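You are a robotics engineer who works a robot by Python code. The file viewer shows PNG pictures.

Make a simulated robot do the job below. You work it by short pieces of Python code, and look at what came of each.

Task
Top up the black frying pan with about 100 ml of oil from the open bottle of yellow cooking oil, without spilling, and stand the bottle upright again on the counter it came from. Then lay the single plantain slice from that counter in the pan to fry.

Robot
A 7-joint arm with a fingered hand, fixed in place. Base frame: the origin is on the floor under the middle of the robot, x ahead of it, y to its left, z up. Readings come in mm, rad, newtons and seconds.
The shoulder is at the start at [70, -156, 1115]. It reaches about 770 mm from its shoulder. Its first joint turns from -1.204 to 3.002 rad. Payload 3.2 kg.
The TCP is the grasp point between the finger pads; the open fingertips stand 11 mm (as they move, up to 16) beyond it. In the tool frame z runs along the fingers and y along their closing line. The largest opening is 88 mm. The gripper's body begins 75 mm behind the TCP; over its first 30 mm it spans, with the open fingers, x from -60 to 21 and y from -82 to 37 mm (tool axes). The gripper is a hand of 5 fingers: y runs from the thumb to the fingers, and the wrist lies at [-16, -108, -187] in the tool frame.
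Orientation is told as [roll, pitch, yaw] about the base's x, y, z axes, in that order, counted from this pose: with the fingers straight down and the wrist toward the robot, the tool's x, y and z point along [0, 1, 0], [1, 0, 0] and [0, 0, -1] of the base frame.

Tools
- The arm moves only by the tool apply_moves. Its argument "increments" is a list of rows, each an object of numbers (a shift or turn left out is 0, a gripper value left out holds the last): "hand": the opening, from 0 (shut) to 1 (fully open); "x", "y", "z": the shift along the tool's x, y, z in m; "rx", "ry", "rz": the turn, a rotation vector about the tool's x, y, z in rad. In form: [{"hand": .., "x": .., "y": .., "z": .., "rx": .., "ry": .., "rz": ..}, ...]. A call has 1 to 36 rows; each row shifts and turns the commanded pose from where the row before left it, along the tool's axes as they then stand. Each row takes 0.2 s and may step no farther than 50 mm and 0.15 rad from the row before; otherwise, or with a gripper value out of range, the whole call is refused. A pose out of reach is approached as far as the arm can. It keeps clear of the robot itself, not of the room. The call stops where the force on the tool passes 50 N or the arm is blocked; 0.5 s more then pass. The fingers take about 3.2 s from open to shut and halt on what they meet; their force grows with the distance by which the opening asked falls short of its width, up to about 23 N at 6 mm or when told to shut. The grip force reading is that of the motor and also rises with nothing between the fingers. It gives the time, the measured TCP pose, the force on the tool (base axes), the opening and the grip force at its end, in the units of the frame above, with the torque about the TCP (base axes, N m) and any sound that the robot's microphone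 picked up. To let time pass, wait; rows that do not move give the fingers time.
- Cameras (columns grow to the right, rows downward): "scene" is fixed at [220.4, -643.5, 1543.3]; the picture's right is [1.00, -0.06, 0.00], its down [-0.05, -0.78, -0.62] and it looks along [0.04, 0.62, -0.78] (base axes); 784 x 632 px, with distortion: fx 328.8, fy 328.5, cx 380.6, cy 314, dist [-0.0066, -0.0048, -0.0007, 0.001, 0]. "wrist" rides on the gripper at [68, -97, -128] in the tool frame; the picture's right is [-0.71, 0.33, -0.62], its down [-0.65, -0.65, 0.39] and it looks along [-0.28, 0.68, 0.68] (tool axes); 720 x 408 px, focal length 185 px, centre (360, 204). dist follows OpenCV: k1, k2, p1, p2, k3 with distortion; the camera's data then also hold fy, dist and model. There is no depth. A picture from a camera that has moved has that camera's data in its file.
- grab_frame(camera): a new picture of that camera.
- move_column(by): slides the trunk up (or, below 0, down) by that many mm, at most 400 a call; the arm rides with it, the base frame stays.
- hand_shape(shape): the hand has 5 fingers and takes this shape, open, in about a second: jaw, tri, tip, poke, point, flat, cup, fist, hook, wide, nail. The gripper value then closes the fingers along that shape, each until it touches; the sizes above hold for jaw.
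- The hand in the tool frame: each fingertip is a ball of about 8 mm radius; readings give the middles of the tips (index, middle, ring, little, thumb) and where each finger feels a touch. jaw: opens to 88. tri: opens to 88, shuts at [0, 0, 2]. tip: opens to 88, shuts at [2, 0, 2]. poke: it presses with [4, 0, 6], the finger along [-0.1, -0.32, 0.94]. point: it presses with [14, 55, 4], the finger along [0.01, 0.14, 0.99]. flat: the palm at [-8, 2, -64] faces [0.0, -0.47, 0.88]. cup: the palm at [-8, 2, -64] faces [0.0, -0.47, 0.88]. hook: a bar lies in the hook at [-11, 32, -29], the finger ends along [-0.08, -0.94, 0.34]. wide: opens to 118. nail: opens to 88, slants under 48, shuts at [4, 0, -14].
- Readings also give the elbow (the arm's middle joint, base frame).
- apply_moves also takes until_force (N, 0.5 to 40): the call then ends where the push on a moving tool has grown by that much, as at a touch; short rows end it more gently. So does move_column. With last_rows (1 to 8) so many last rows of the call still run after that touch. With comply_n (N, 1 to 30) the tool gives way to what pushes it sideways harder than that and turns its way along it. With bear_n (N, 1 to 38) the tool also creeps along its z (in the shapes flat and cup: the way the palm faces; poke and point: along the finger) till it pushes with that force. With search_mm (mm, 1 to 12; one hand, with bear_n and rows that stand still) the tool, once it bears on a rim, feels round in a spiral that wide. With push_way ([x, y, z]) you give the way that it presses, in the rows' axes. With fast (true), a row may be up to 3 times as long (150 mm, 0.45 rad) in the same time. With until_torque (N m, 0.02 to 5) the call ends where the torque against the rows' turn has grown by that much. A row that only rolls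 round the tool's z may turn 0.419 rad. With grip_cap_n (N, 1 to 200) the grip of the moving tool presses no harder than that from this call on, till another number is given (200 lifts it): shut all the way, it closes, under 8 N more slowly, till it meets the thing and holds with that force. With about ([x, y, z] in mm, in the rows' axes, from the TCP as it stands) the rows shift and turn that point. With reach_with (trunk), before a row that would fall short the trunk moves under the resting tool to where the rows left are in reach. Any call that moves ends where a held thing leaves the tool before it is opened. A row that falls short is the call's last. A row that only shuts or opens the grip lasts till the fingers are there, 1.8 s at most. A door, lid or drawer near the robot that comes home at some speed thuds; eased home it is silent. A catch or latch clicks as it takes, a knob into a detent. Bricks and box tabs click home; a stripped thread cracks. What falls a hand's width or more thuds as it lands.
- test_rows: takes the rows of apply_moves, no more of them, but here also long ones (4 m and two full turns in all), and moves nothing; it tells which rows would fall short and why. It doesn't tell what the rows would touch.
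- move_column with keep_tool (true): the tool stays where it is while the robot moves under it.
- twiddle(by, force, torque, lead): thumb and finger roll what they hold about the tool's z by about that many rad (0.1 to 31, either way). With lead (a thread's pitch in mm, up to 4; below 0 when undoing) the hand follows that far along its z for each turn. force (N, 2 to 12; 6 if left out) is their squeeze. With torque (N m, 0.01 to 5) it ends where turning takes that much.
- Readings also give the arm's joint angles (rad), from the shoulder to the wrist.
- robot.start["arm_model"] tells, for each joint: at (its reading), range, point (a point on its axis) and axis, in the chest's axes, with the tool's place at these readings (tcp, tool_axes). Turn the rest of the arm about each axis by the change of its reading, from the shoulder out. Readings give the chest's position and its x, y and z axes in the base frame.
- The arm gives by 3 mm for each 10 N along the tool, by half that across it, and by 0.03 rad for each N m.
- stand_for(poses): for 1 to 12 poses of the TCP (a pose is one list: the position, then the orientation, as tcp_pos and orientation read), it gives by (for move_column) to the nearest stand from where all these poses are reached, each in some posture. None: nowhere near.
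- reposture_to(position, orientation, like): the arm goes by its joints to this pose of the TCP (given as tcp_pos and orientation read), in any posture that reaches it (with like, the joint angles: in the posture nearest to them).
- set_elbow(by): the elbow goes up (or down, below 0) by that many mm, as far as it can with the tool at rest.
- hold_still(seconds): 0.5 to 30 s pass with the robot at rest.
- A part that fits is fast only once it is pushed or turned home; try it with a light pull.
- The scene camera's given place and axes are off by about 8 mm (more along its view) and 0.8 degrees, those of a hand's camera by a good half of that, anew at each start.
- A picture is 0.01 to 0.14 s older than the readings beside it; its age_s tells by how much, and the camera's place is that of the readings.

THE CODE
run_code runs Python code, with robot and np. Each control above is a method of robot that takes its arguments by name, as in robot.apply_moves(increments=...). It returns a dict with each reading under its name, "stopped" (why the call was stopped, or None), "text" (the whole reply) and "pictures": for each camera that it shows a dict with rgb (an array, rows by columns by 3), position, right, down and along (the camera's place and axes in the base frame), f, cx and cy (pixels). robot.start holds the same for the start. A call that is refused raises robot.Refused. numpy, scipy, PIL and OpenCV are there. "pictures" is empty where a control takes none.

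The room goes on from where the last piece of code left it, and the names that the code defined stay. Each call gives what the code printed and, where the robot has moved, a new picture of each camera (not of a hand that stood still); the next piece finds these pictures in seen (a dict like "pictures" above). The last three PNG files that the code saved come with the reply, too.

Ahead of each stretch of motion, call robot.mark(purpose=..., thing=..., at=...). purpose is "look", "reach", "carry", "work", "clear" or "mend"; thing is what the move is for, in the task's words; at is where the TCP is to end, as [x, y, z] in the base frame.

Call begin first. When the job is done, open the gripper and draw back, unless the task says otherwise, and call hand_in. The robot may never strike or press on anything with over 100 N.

Request:
begin()

```text
The code runs in /workdir/runs/start0.
time_s: 0.0
tcp_pos: [436.5, -121.7, 1240.5]
orientation: [0.001, 0.0, 0.002]
contact_force: [0.7, 0.0, -0.5]
moment: [0.02, 0.0, -0.01]
width: 87.9
gripper_force: 0.1
shape: jaw
fingertips: [[9.1, 49.8, -0.8], [-9.8, 51.5, 3.0], [-28.1, 50.8, -1.1], [-45.6, 47.7, -19.9], [0.5, -52.7, 1.8]]
joint angles: [2.96, 0.794, 0.93, 1.707, -1.086, -1.454, 0.719]
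elbow: [120.3, -317.8, 1298.7]
trunk travel left (down, up): [-740.0, 100.0]
chest position: [-0.8, -1.1, 1114.4]
chest axes: [[1.0, 0.0, -0.0003], [0.0, 1.0, 0.0013], [0.0003, -0.0013, 1.0]]
at 0 s; pictures: scene, wrist
```

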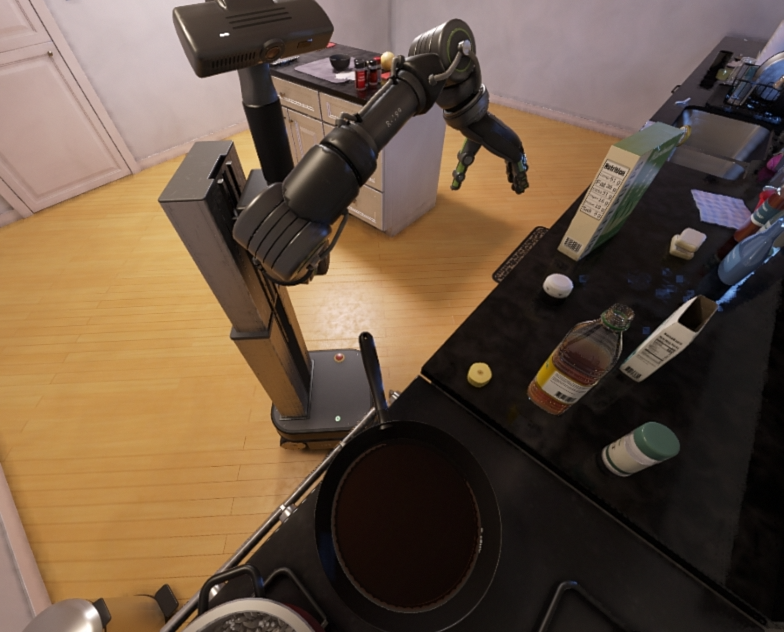

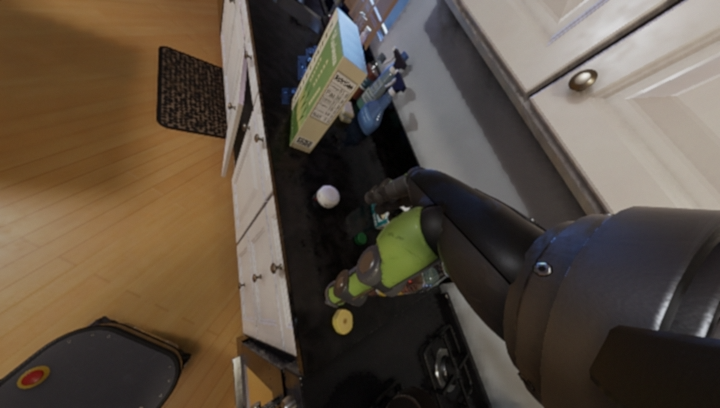

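```python
import numpy as np, cv2
from PIL import Image
s=robot.start
print(s.keys())
print(s['arm_model'])
for k,p in s['pictures'].items():
    print(k,{a:(b if a!='rgb' else b.shape) for a,b in p.items()})
def crop(p,box,sc,name):
    im=Image.fromarray(p['rgb']).crop(box); im=im.resize((int(im.width*sc),int(im.height*sc)),Image.LANCZOS); im.save(name)
S0=s['pictures']['scene'];W0=s['pictures']['wrist']
crop(S0,(440,250,740,500),4,'a.png')
crop(S0,(280,320,560,632),3.5,'b.png')
crop(W0,(260,140,520,408),4,'c.png')
```

```text
dict_keys(['stopped', 'text', 'time_s', 'tcp_pos', 'orientation', 'contact_force', 'moment', 'width', 'gripper_force', 'shape', 'fingertips', 'joint angles', 'elbow', 'trunk travel left (down, up)', 'chest position', 'chest axes', 'pictures', 'arm_model'])
{'at': [2.95973, 0.7936, 0.93113, 1.70746, -1.08594, -1.45386, 0.71942], 'range': [[-1.15192, 2.96706], [-0.40143, 2.56563], [-2.56563, 2.56563], [0.03491, 2.51327], [-2.86234, 2.86234], [-2.00713, 2.00713], [-3.00197, 3.00197]], 'point': [[69.7, -88.7, 0.4], [69.7, -154.3, 0.5], [79.1, -207.4, 52.0], [120.6, -315.4, 184.9], [191.3, -269.7, 240.3], [328.4, -134.9, 313.4], [361.5, -135.0, 269.5]], 'axis': [[0.0, -1.0, 0.0013], [0.9836, -0.0002, -0.1805], [0.1266, -0.712, 0.6907], [-0.7123, 0.4194, 0.5628], [0.6667, 0.655, 0.3557], [0.5262, -0.7516, 0.3978], [0.602, -0.0012, -0.7985]], 'slides': [False, False, False, False, False, False, False], 'tcp': [436.2, -119.0, 126.6], 'tool_axes': [[0.0, 1.0, -0.0015], [1.0, 0.0, 0.0003], [0.0003, -0.0015, -1.0]]}
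scene {'position': array([ 220.4, -643.5, 1543.3]), 'right': array([ 0.9981, -0.0622,  0.    ]), 'down': array([-0.0487, -0.7808, -0.6229]), 'along': array([ 0.0388,  0.6217, -0.7823]), 'f': 328.8, 'cx': 380.6, 'cy': 314.0, 'fy': 328.5, 'dist': array([-0.0066, -0.0048, -0.0007,  0.001 ,  0.    ]), 'model': 'radial', 'age_s': 0.109, 'rgb': (632, 784, 3)}
wrist {'position': array([ 341. ,  -53.6, 1367.8]), 'right': array([ 0.3305, -0.7093,  0.6226]), 'down': array([-0.6556, -0.6472, -0.3892]), 'along': array([ 0.679 , -0.2796, -0.6789]), 'f': 184.6, 'cx': 360.0, 'cy': 204.0, 'age_s': 0.116, 'rgb': (408, 720, 3)}
at 0 s; pictures: a.png, b.png, c.png
```

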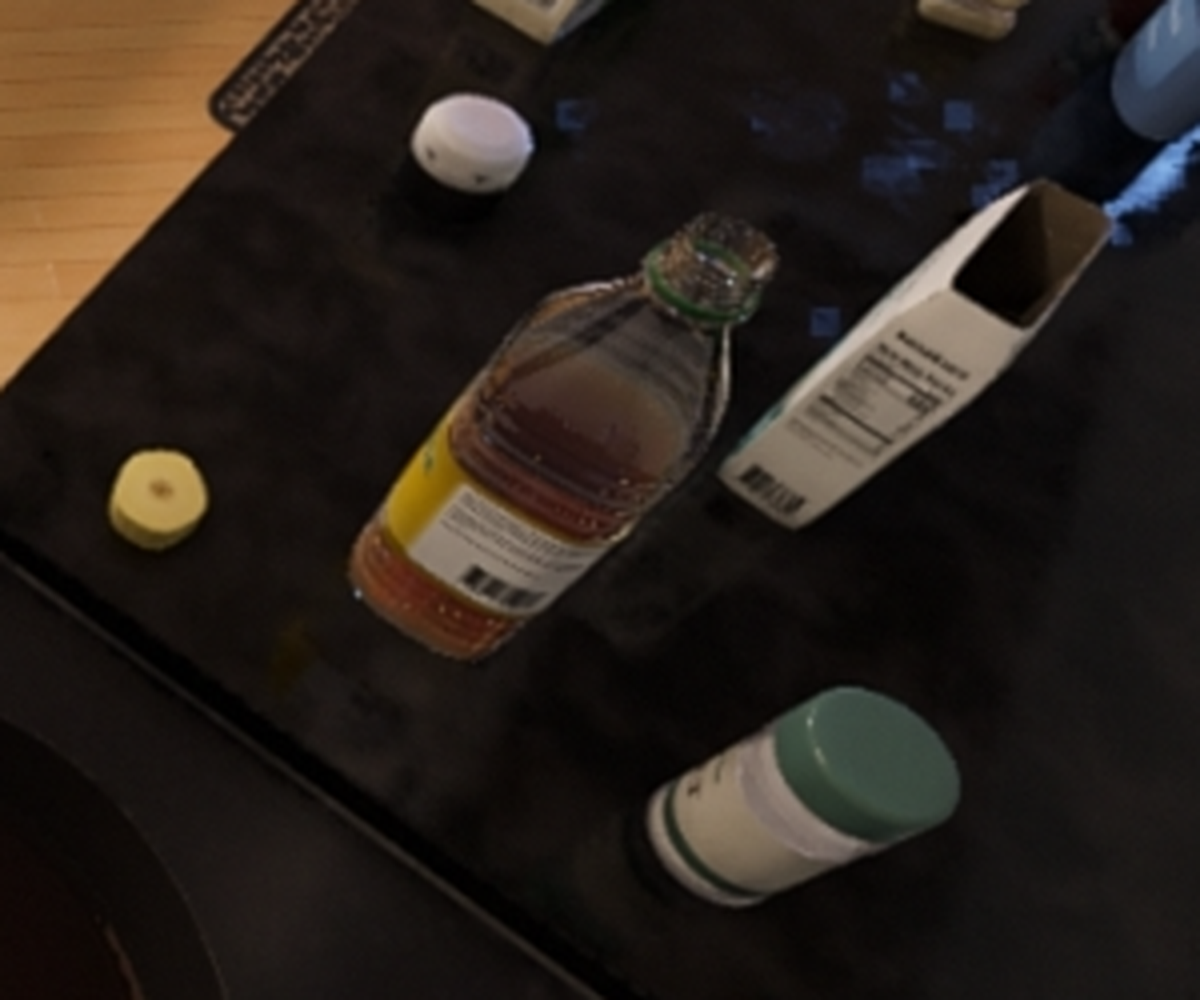

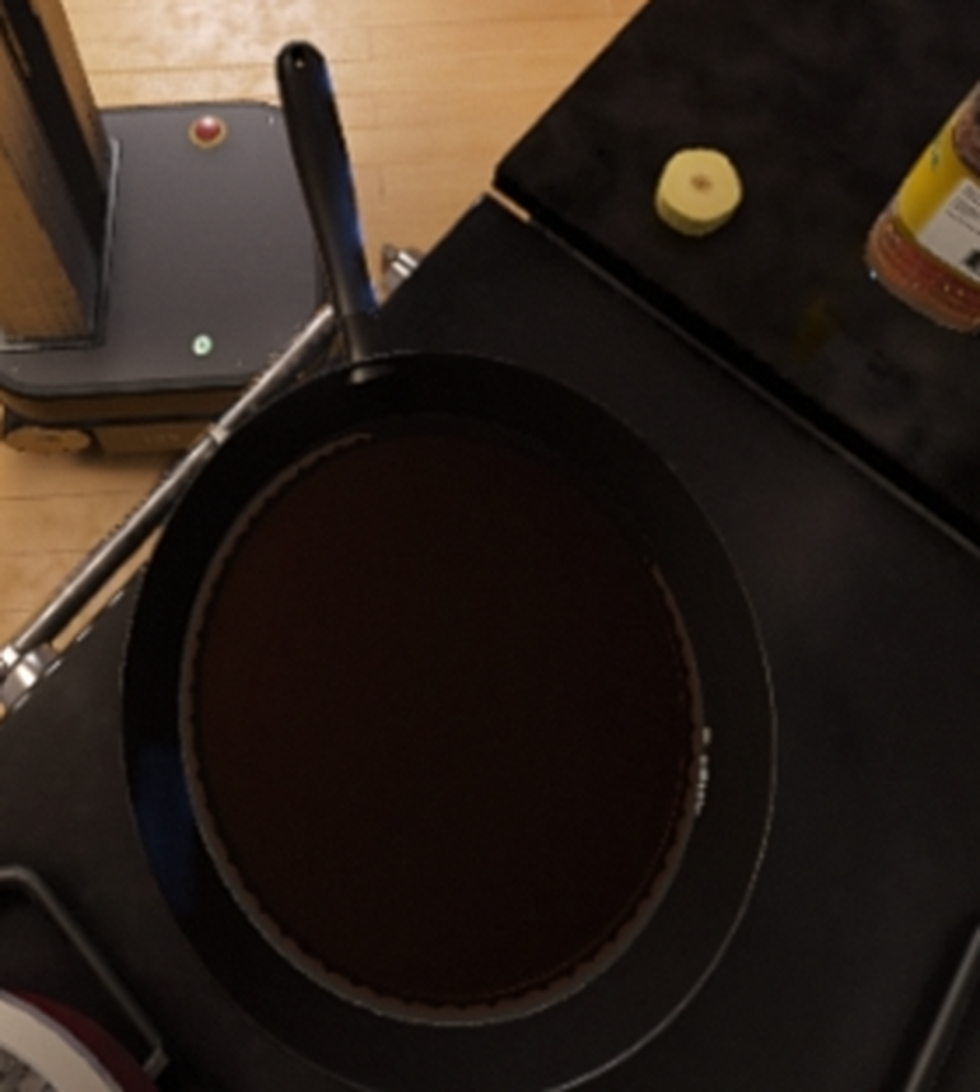

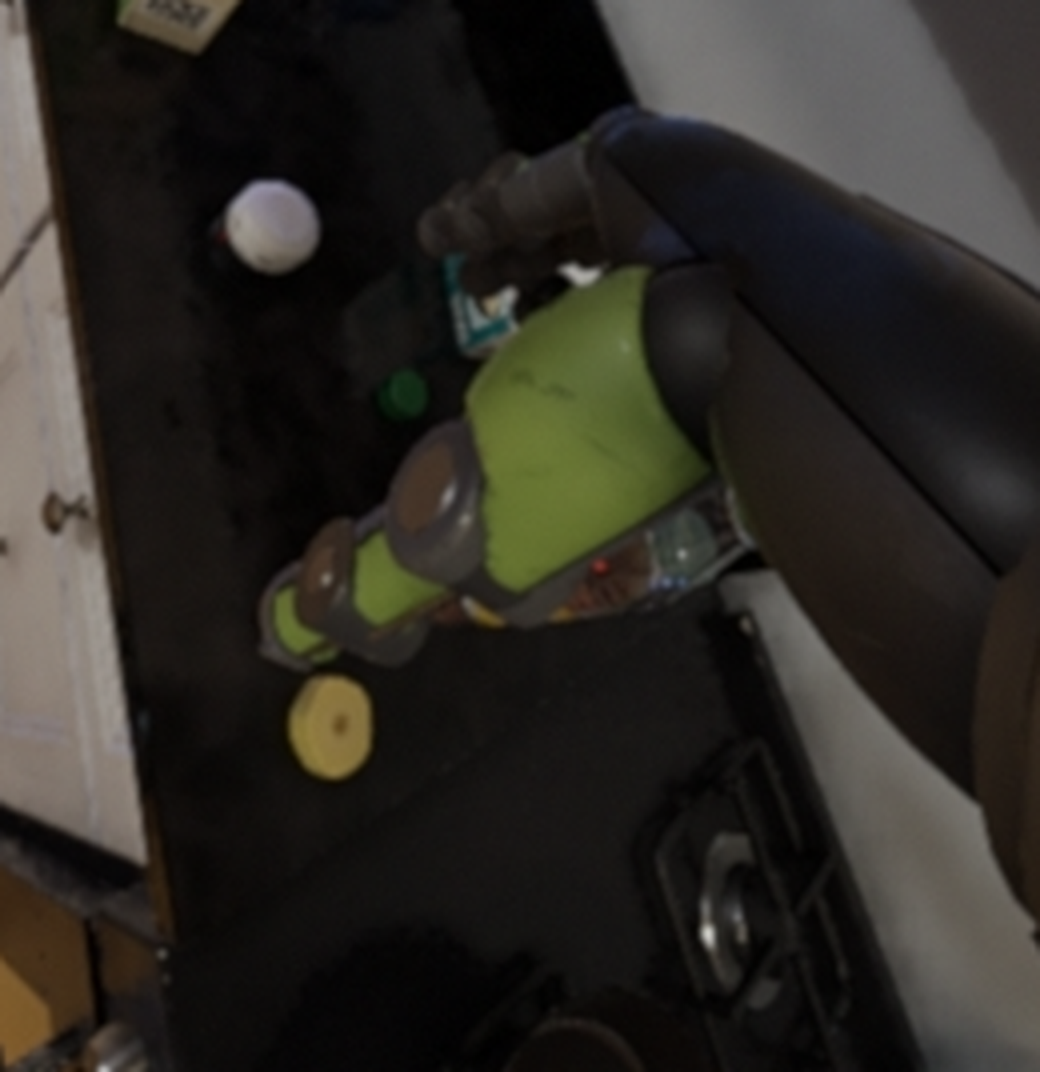

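```python
from scipy.spatial.transform import Rotation as Rot
np.set_printoptions(precision=3,suppress=True,linewidth=150)
def ray(p,u,v):
    if 'dist' in p:
        K=np.array([[p['f'],0,p['cx']],[0,p['fy'],p['cy']],[0,0,1]])
        x,y=cv2.undistortPoints(np.array([[[u,v]]],float),K,np.array(p['dist']))[0,0]
    else: x,y=(u-p['cx'])/p['f'],(v-p['cy'])/p['f']
    d=np.array(p['along'])+x*np.array(p['right'])+y*np.array(p['down'])
    return np.array(p['position'],float),d/np.linalg.norm(d)
def proj(p,P):
    P=np.atleast_2d(np.array(P,float))-np.array(p['position'])
    c=np.stack([P@p['right'],P@p['down'],P@p['along']],1)
    if 'dist' in p:
        K=np.array([[p['f'],0,p['cx']],[0,p['fy'],p['cy']],[0,0,1]])
        return cv2.projectPoints(c,np.zeros(3),np.zeros(3),K,np.array(p['dist']))[0][:,0]
    return np.stack([p['cx']+p['f']*c[:,0]/c[:,2],p['cy']+p['f']*c[:,1]/c[:,2]],1)
def onz(p,u,v,z):
    o,d=ray(p,u,v); return o+d*(z-o[2])/d[2]
def tri(*rs):
    A=np.zeros((3,3));b=np.zeros(3)
    for o,d in rs:
        M=np.eye(3)-np.outer(d,d);A+=M;b+=M@o
    P=np.linalg.solve(A,b)
    return P,[round(float(np.linalg.norm(np.cross(P-o,d))),1) for o,d in rs]
print('slice',tri(ray(S0,479.8,371.8),ray(W0,344.8,320.5)))
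print('timer',tri(ray(S0,558,284),ray(W0,328,196)))
print('box corner',tri(ray(S0,576,260),ray(W0,308.7,152.7)))
print('counter corner',tri(ray(S0,421,371),ray(W0,300,378)))
print('box2',tri(ray(S0,620,368),ray(W0,376,228)))
def bright(p,box,sc,name,g=0.5):
    a=(255*(p['rgb']/255.)**g).astype(np.uint8)
    im=Image.fromarray(a).crop(box); im=im.resize((int(im.width*sc),int(im.height*sc)),Image.LANCZOS); im.save(name)
bright(S0,(0,0,784,632),2,'a.png')
bright(W0,(0,0,720,408),2,'b.png')
```

```text
slice (array([ 444.74 , -329.065,  940.695]), [0.4, 0.4])
timer (array([ 681.05 , -120.626,  967.099]), [1.3, 1.3])
box corner (array([801.9  ,   4.707, 924.157]), [1.4, 1.4])
counter corner (array([ 326.986, -299.347,  903.849]), [3.3, 3.3])
box2 (array([ 749.187, -332.031,  925.933]), [0.8, 0.8])
at 0 s; pictures: a.png, b.png
```

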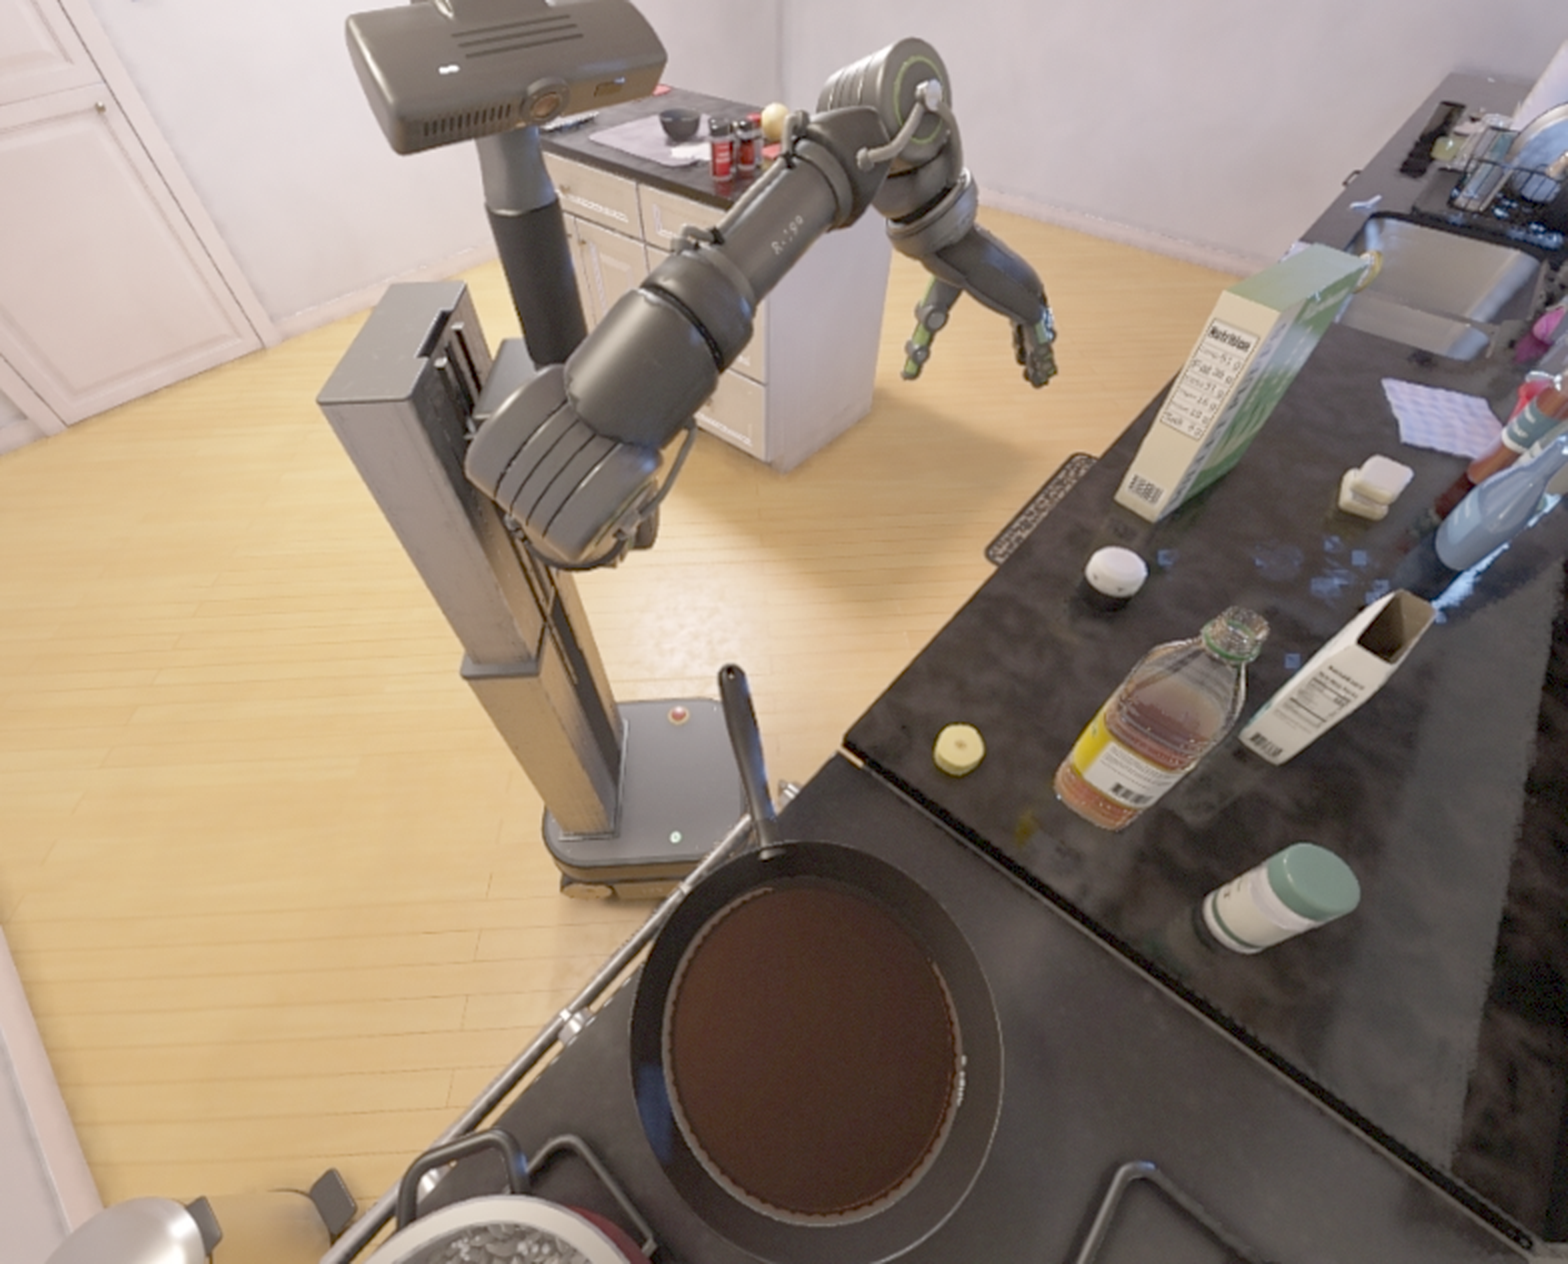

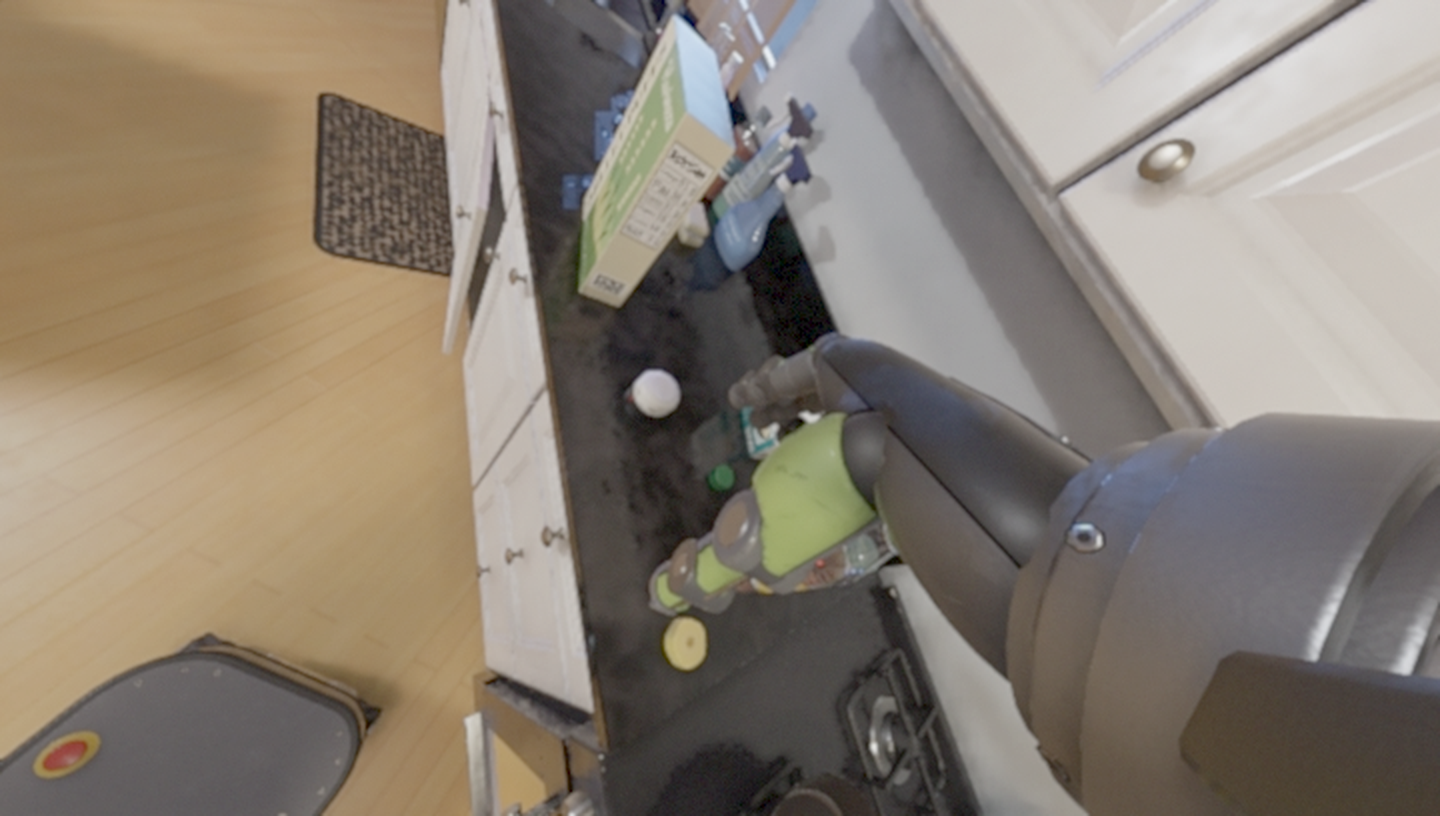

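```python
def ortho(p,z,x0,x1,y0,y1,sc,name,g=0.5,step=100):
    xs=np.arange(x0,x1,1/sc);ys=np.arange(y1,y0,-1/sc)
    X,Y=np.meshgrid(xs,ys);P=np.stack([X.ravel(),Y.ravel(),np.full(X.size,z)],1)
    uv=proj(p,P).reshape(*X.shape,2).astype(np.float32)
    a=(255*(p['rgb']/255.)**g).astype(np.uint8)
    im=cv2.remap(a,uv[...,0],uv[...,1],cv2.INTER_CUBIC)
    im[(((P-p['position'])@p['along'])<=0).reshape(X.shape)]=0
    for x in range(int(np.ceil(x0/step)*step),x1,step):
        cv2.line(im,(int((x-x0)*sc),0),(int((x-x0)*sc),im.shape[0]),(0,255,255),1);cv2.putText(im,str(x),(int((x-x0)*sc)+2,14),0,0.5,(255,0,0),2)
    for y in range(int(np.ceil(y0/step)*step),y1,step):
        cv2.line(im,(0,int((y1-y)*sc)),(im.shape[1],int((y1-y)*sc)),(0,255,255),1);cv2.putText(im,str(y),(2,int((y1-y)*sc)-2),0,0.5,(255,0,0),2)
    Image.fromarray(im).save(name)
ortho(S0,920,-100,1100,-1000,100,1,'a.png')
ortho(W0,920,-100,1100,-1000,100,1,'b.png')
R0=np.array([[0,1,0],[1,0,0],[0,0,-1.]]).T
def Rof(o): return Rot.from_euler('xyz',o).as_matrix()@R0
def oof(R): return Rot.from_matrix(R@R0.T).as_euler('xyz')
tips=np.array(s['fingertips'])@Rof(s['orientation']).T+s['tcp_pos']
print(proj(S0,tips))
def avg(cam,n=8):
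    ps=[robot.grab_frame(camera=cam)['pictures'][cam] for i in range(n)]
    p=dict(ps[-1]);p['rgb']=np.mean([q['rgb'] for q in ps],0).round().astype(np.uint8);return p
S0=avg('scene');W0=avg('wrist')
def overlay(p,box,sc,name,pts=(),lines=(),g=0.6):
    a=(255*(p['rgb']/255.)**g).astype(np.uint8)
    im=Image.fromarray(a).crop(box); im=np.array(im.resize((int(im.width*sc),int(im.height*sc)),Image.LANCZOS))
    f=lambda P:((proj(p,P)+0.5-np.array(box[:2]))*sc).round().astype(np.int32)
    for P in pts: cv2.circle(im,tuple(int(t) for t in f(P)[0]),3,(255,0,0),-1)
    for L in lines: cv2.polylines(im,[f(L)],False,(0,255,255),1)
    Image.fromarray(im).save(name)
overlay(S0,(430,110,550,210),8,'c.png',tips)
```

```text
[[513.004 177.714]
 [516.719 185.466]
 [520.59  189.063]
 [526.158 184.326]
 [456.061 183.642]]
at 0 s; pictures: a.png, b.png, c.png
```

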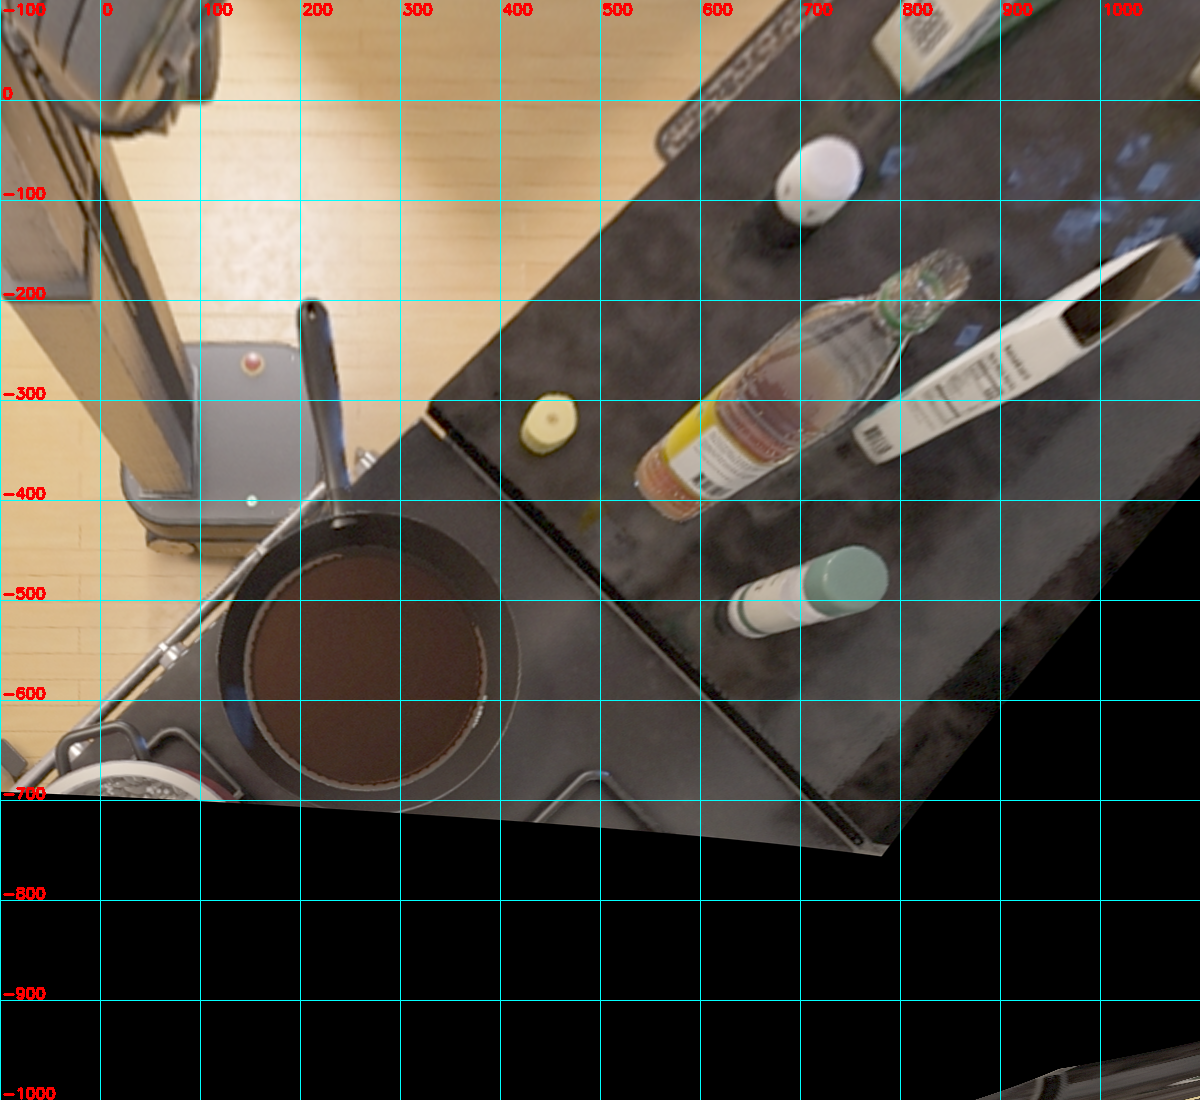

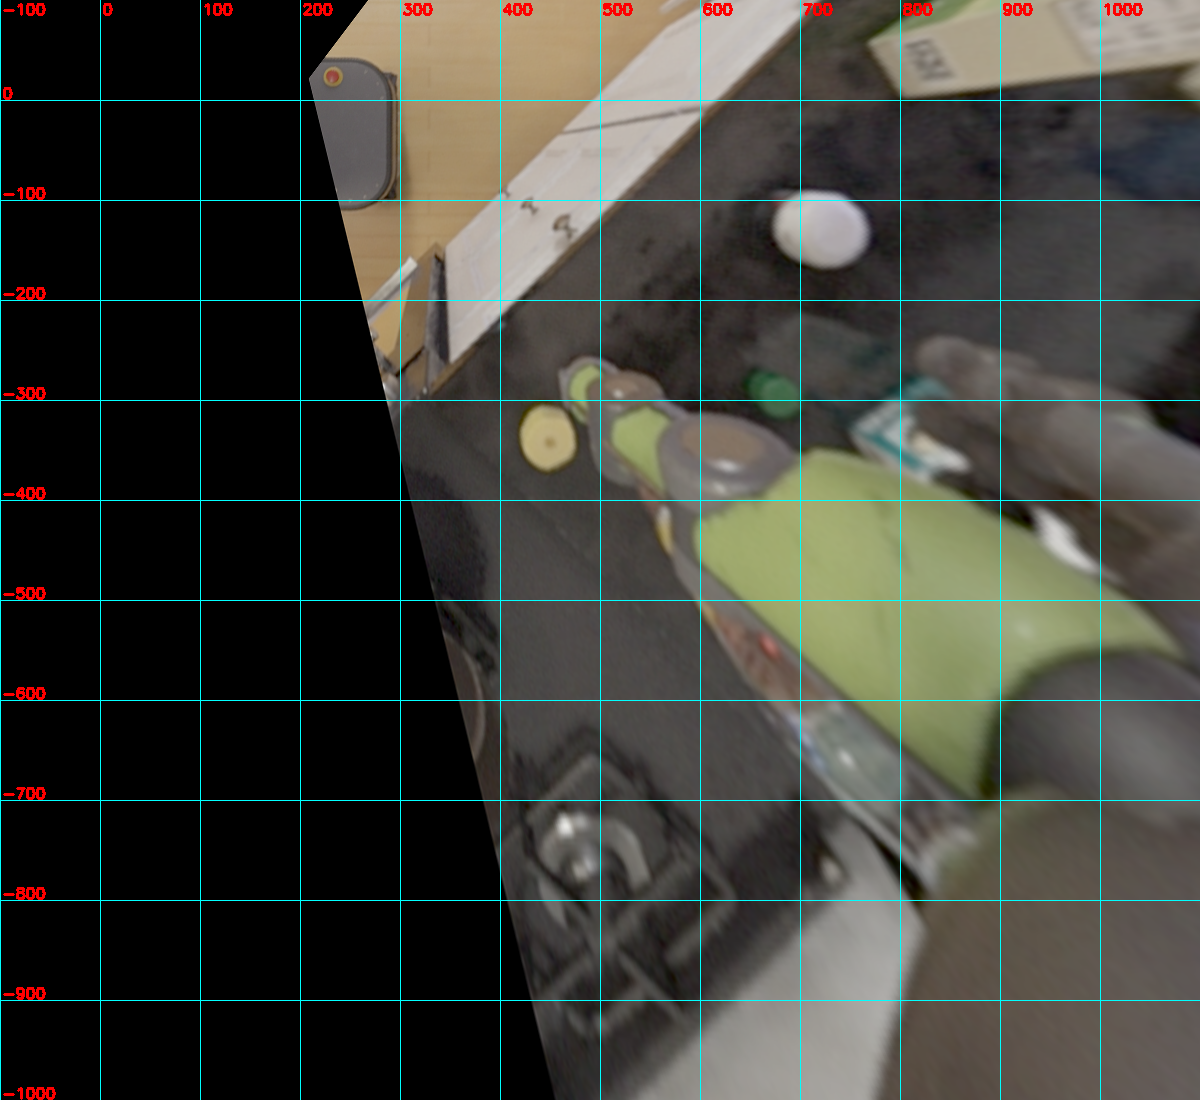

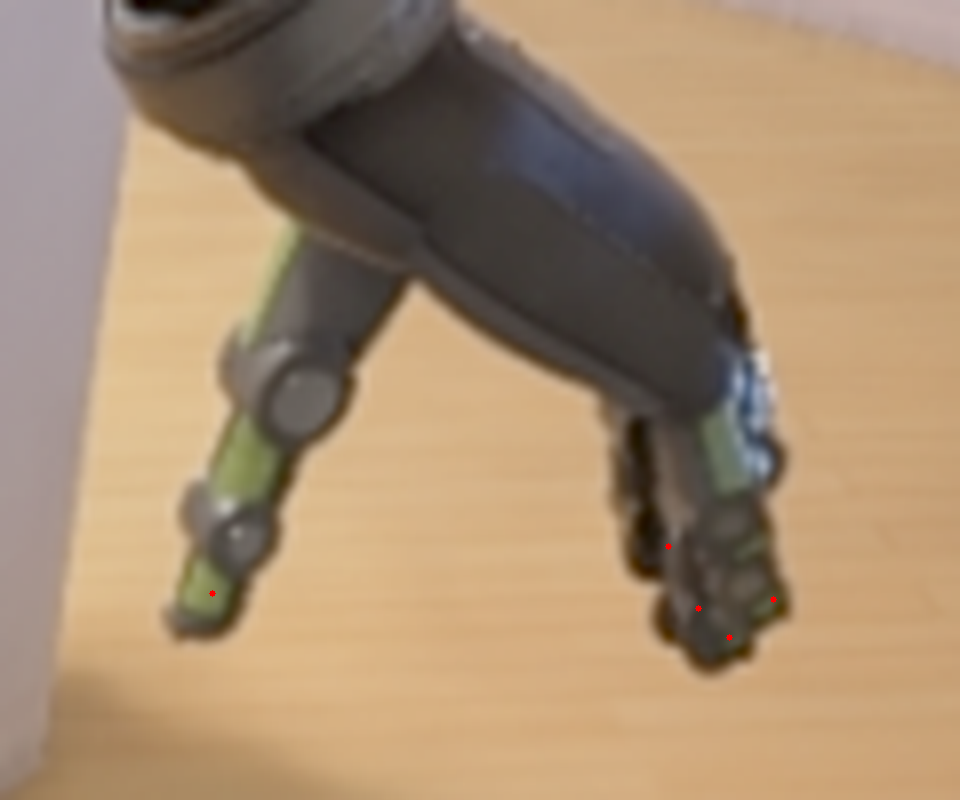

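```python
overlay(S0,(515,290,645,425),9,'a.png',g=0.6)
overlay(W0,(350,240,470,320),9,'b.png',g=0.6)
ortho(S0,920,500,900,-450,-130,3,'c.png',step=50)
```

```text
at 0 s; pictures: a.png, b.png, c.png
```

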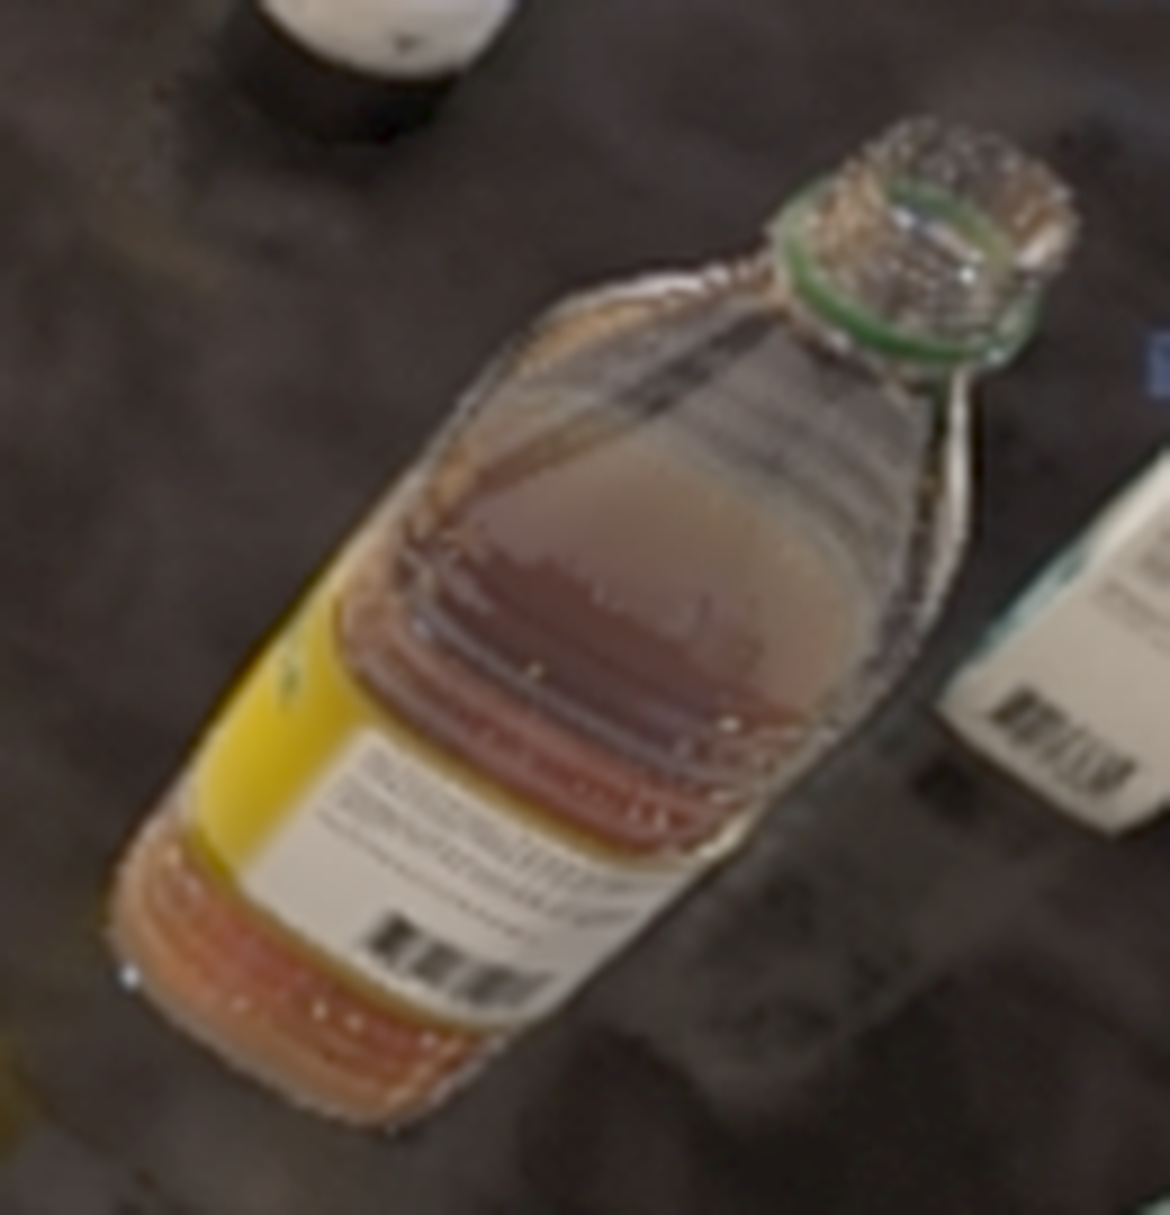

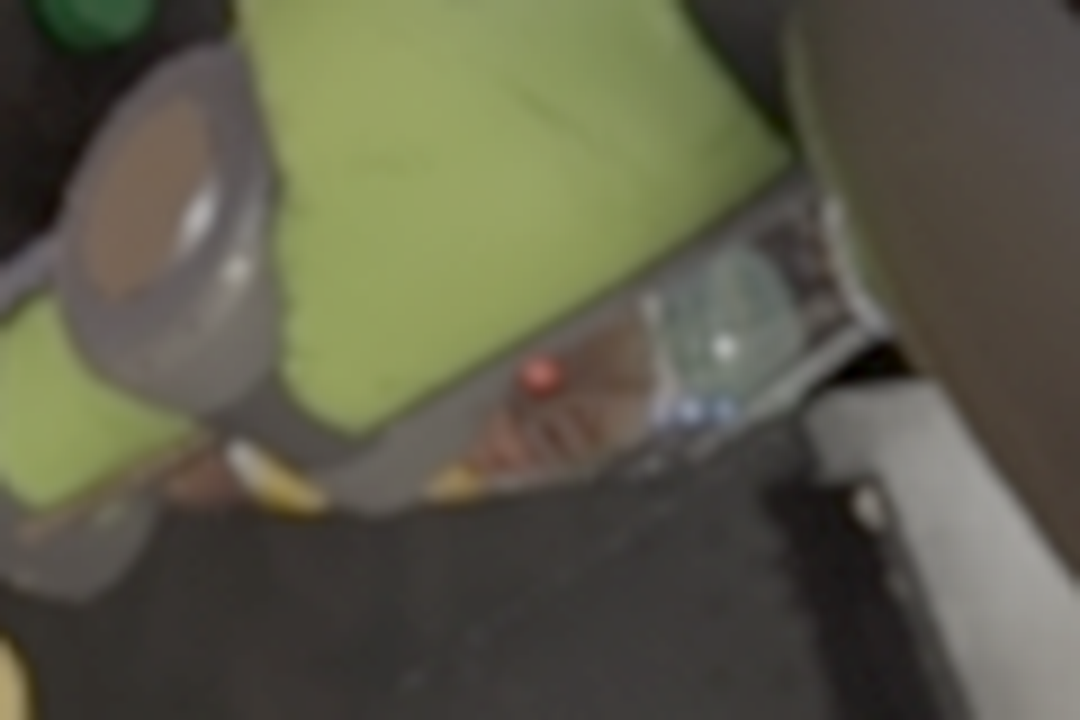

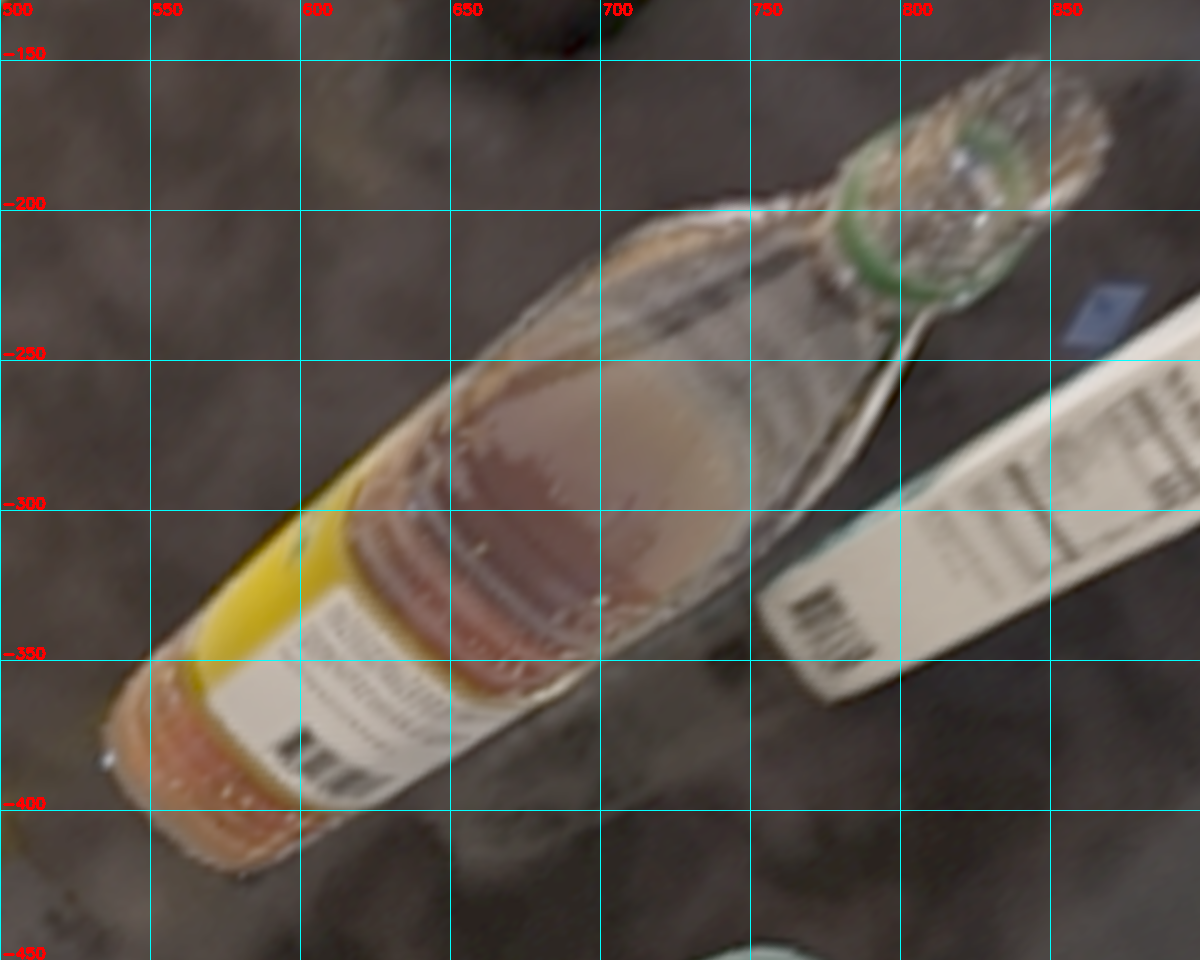

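```python
from scipy.optimize import least_squares
def sup(c,z,a,yaw,n=4,b=None):
    b=a if b is None else b
    t=np.linspace(0,2*np.pi,121);x=a*np.sign(np.cos(t))*abs(np.cos(t))**(2/n);y=b*np.sign(np.sin(t))*abs(np.sin(t))**(2/n)
    return np.stack([c[0]+x*np.cos(yaw)-y*np.sin(yaw),c[1]+x*np.sin(yaw)+y*np.cos(yaw),np.full_like(t,z)],1)
c=(578,-378);yaw=np.radians(42)
L=[sup(c,920+h,a,yaw,n) for h,a,n in [(4,36,3.5),(58,36,3.5),(132,36,3.5),(152,36,3.5),(195,36,3.5),(245,18,2),(265,16,2)]]
overlay(S0,(515,290,645,425),9,'a.png',lines=L)
overlay(W0,(350,240,470,320),9,'b.png',lines=L)
am=s['arm_model'];q0=np.array(am['at']);lim=np.array(am['range'])
def fk(q,chest=(-0.8,-1.1,1114.4)):
    R=np.eye(3);t=np.zeros(3);pts=[];axs=[]
    for i in range(7):
        a=np.array(am['axis'][i]);p=np.array(am['point'][i]);pts.append(R@p+t+chest);axs.append(R@a)
        Ri=Rot.from_rotvec(a/np.linalg.norm(a)*(q[i]-q0[i])).as_matrix()
        t=R@(p-Ri@p)+t;R=R@Ri
    return R@am['tcp']+t+chest,R@np.array(am['tool_axes']).T,np.array(pts),np.array(axs)
def ik(P,R,qi,w=2.,chest=(-0.8,-1.1,1114.4)):
    def f(q):
        p,r,_,_=fk(q,chest);return np.r_[p-P,300*Rot.from_matrix(r@R.T).as_rotvec(),w*(q-qi)]
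    r=least_squares(f,np.clip(qi,lim[:,0]+1e-3,lim[:,1]-1e-3),bounds=(lim[:,0],lim[:,1]));return r.x,np.linalg.norm(r.fun[:6])
def side(az,down=0,roll=0):
    az,down,roll=np.radians([az,down,roll])
    z=np.array([np.cos(az),np.sin(az),0]);x=np.array([0,0,1.]);y=np.cross(z,x)
    R=np.stack([x,y,z],1)
    return Rot.from_rotvec(z*roll).as_matrix()@R@Rot.from_rotvec([0,-down,0]).as_matrix()
def interp(P0,Ra,P1,Rb,n):
    rv=Rot.from_matrix(Ra.T@Rb).as_rotvec()
    return [(np.array(P0)+(np.array(P1)-P0)*t,Ra@Rot.from_rotvec(rv*t).as_matrix()) for t in np.linspace(0,1,n+1)[1:]]
P0=np.array(s['tcp_pos']);Rs=Rof(s['orientation'])
for az in (-48,42):
    print('az',az)
    Rg=side(az);G=np.array([578,-378,1028.])
    way=[(P0,Rs),(G-100*Rg[:,2]+[0,0,30],Rg),(G,Rg),(G+[0,0,60],Rg),(np.array([470,-500,1080.]),side(-65)),(np.array([470,-500,1030.]),side(-65,0,80))]
    q=q0.copy()
    for a,b in zip(way,way[1:]):
        for P,R in interp(*a,*b,10): q,e=ik(P,R,q)
        print(q,round(e,1),fk(q)[2][3].round(),fk(q)[2][5].round())
r=robot.grab_frame(camera='scene');print(r['text'])
```

```text
az -48
[ 1.726  0.966  1.429  1.693 -2.862 -2.007  3.002] 141.4 [ 232. -344. 1137.] [ 478. -166. 1132.]
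[ 1.627  0.693  1.437  1.19  -2.862 -1.986  3.002] 112.5 [ 278. -293. 1123.] [ 557. -175. 1102.]
[ 1.74   0.73   1.396  1.263 -2.862 -2.007  3.002] 85.3 [ 270. -300. 1145.] [ 547. -174. 1142.]
[ 1.842  1.12   1.285  1.408 -2.862 -2.007  3.002] 96.4 [ 199. -367. 1143.] [ 498. -313. 1140.]
[ 1.842  0.751  2.566  0.035 -2.862 -1.239  3.002] 233.3 [ 248. -314. 1189.] [ 459. -527. 1233.]
az 42
[ 2.967  2.449  0.792  1.694 -1.424 -0.741  0.665] 0.0 [  57. -330.  936.] [ 293. -490. 1042.]
[ 2.967  2.19   0.352  1.669 -1.274 -0.268  0.692] 0.0 [  71. -364.  976.] [ 367. -423. 1012.]
[ 2.82   1.947  0.462  1.726 -1.334 -0.194  1.006] 0.0 [  68. -391. 1032.] [ 367. -423. 1072.]
[ 0.687  1.582  2.566  1.972 -2.862 -2.007  3.002] 128.7 [  95. -404. 1121.] [ 383. -314. 1152.]
[ 1.842  0.751  2.566  0.035 -2.862 -1.239  3.002] 233.3 [ 248. -314. 1189.] [ 459. -527. 1233.]
taken
at 0 s; pictures: a.png, b.png
```

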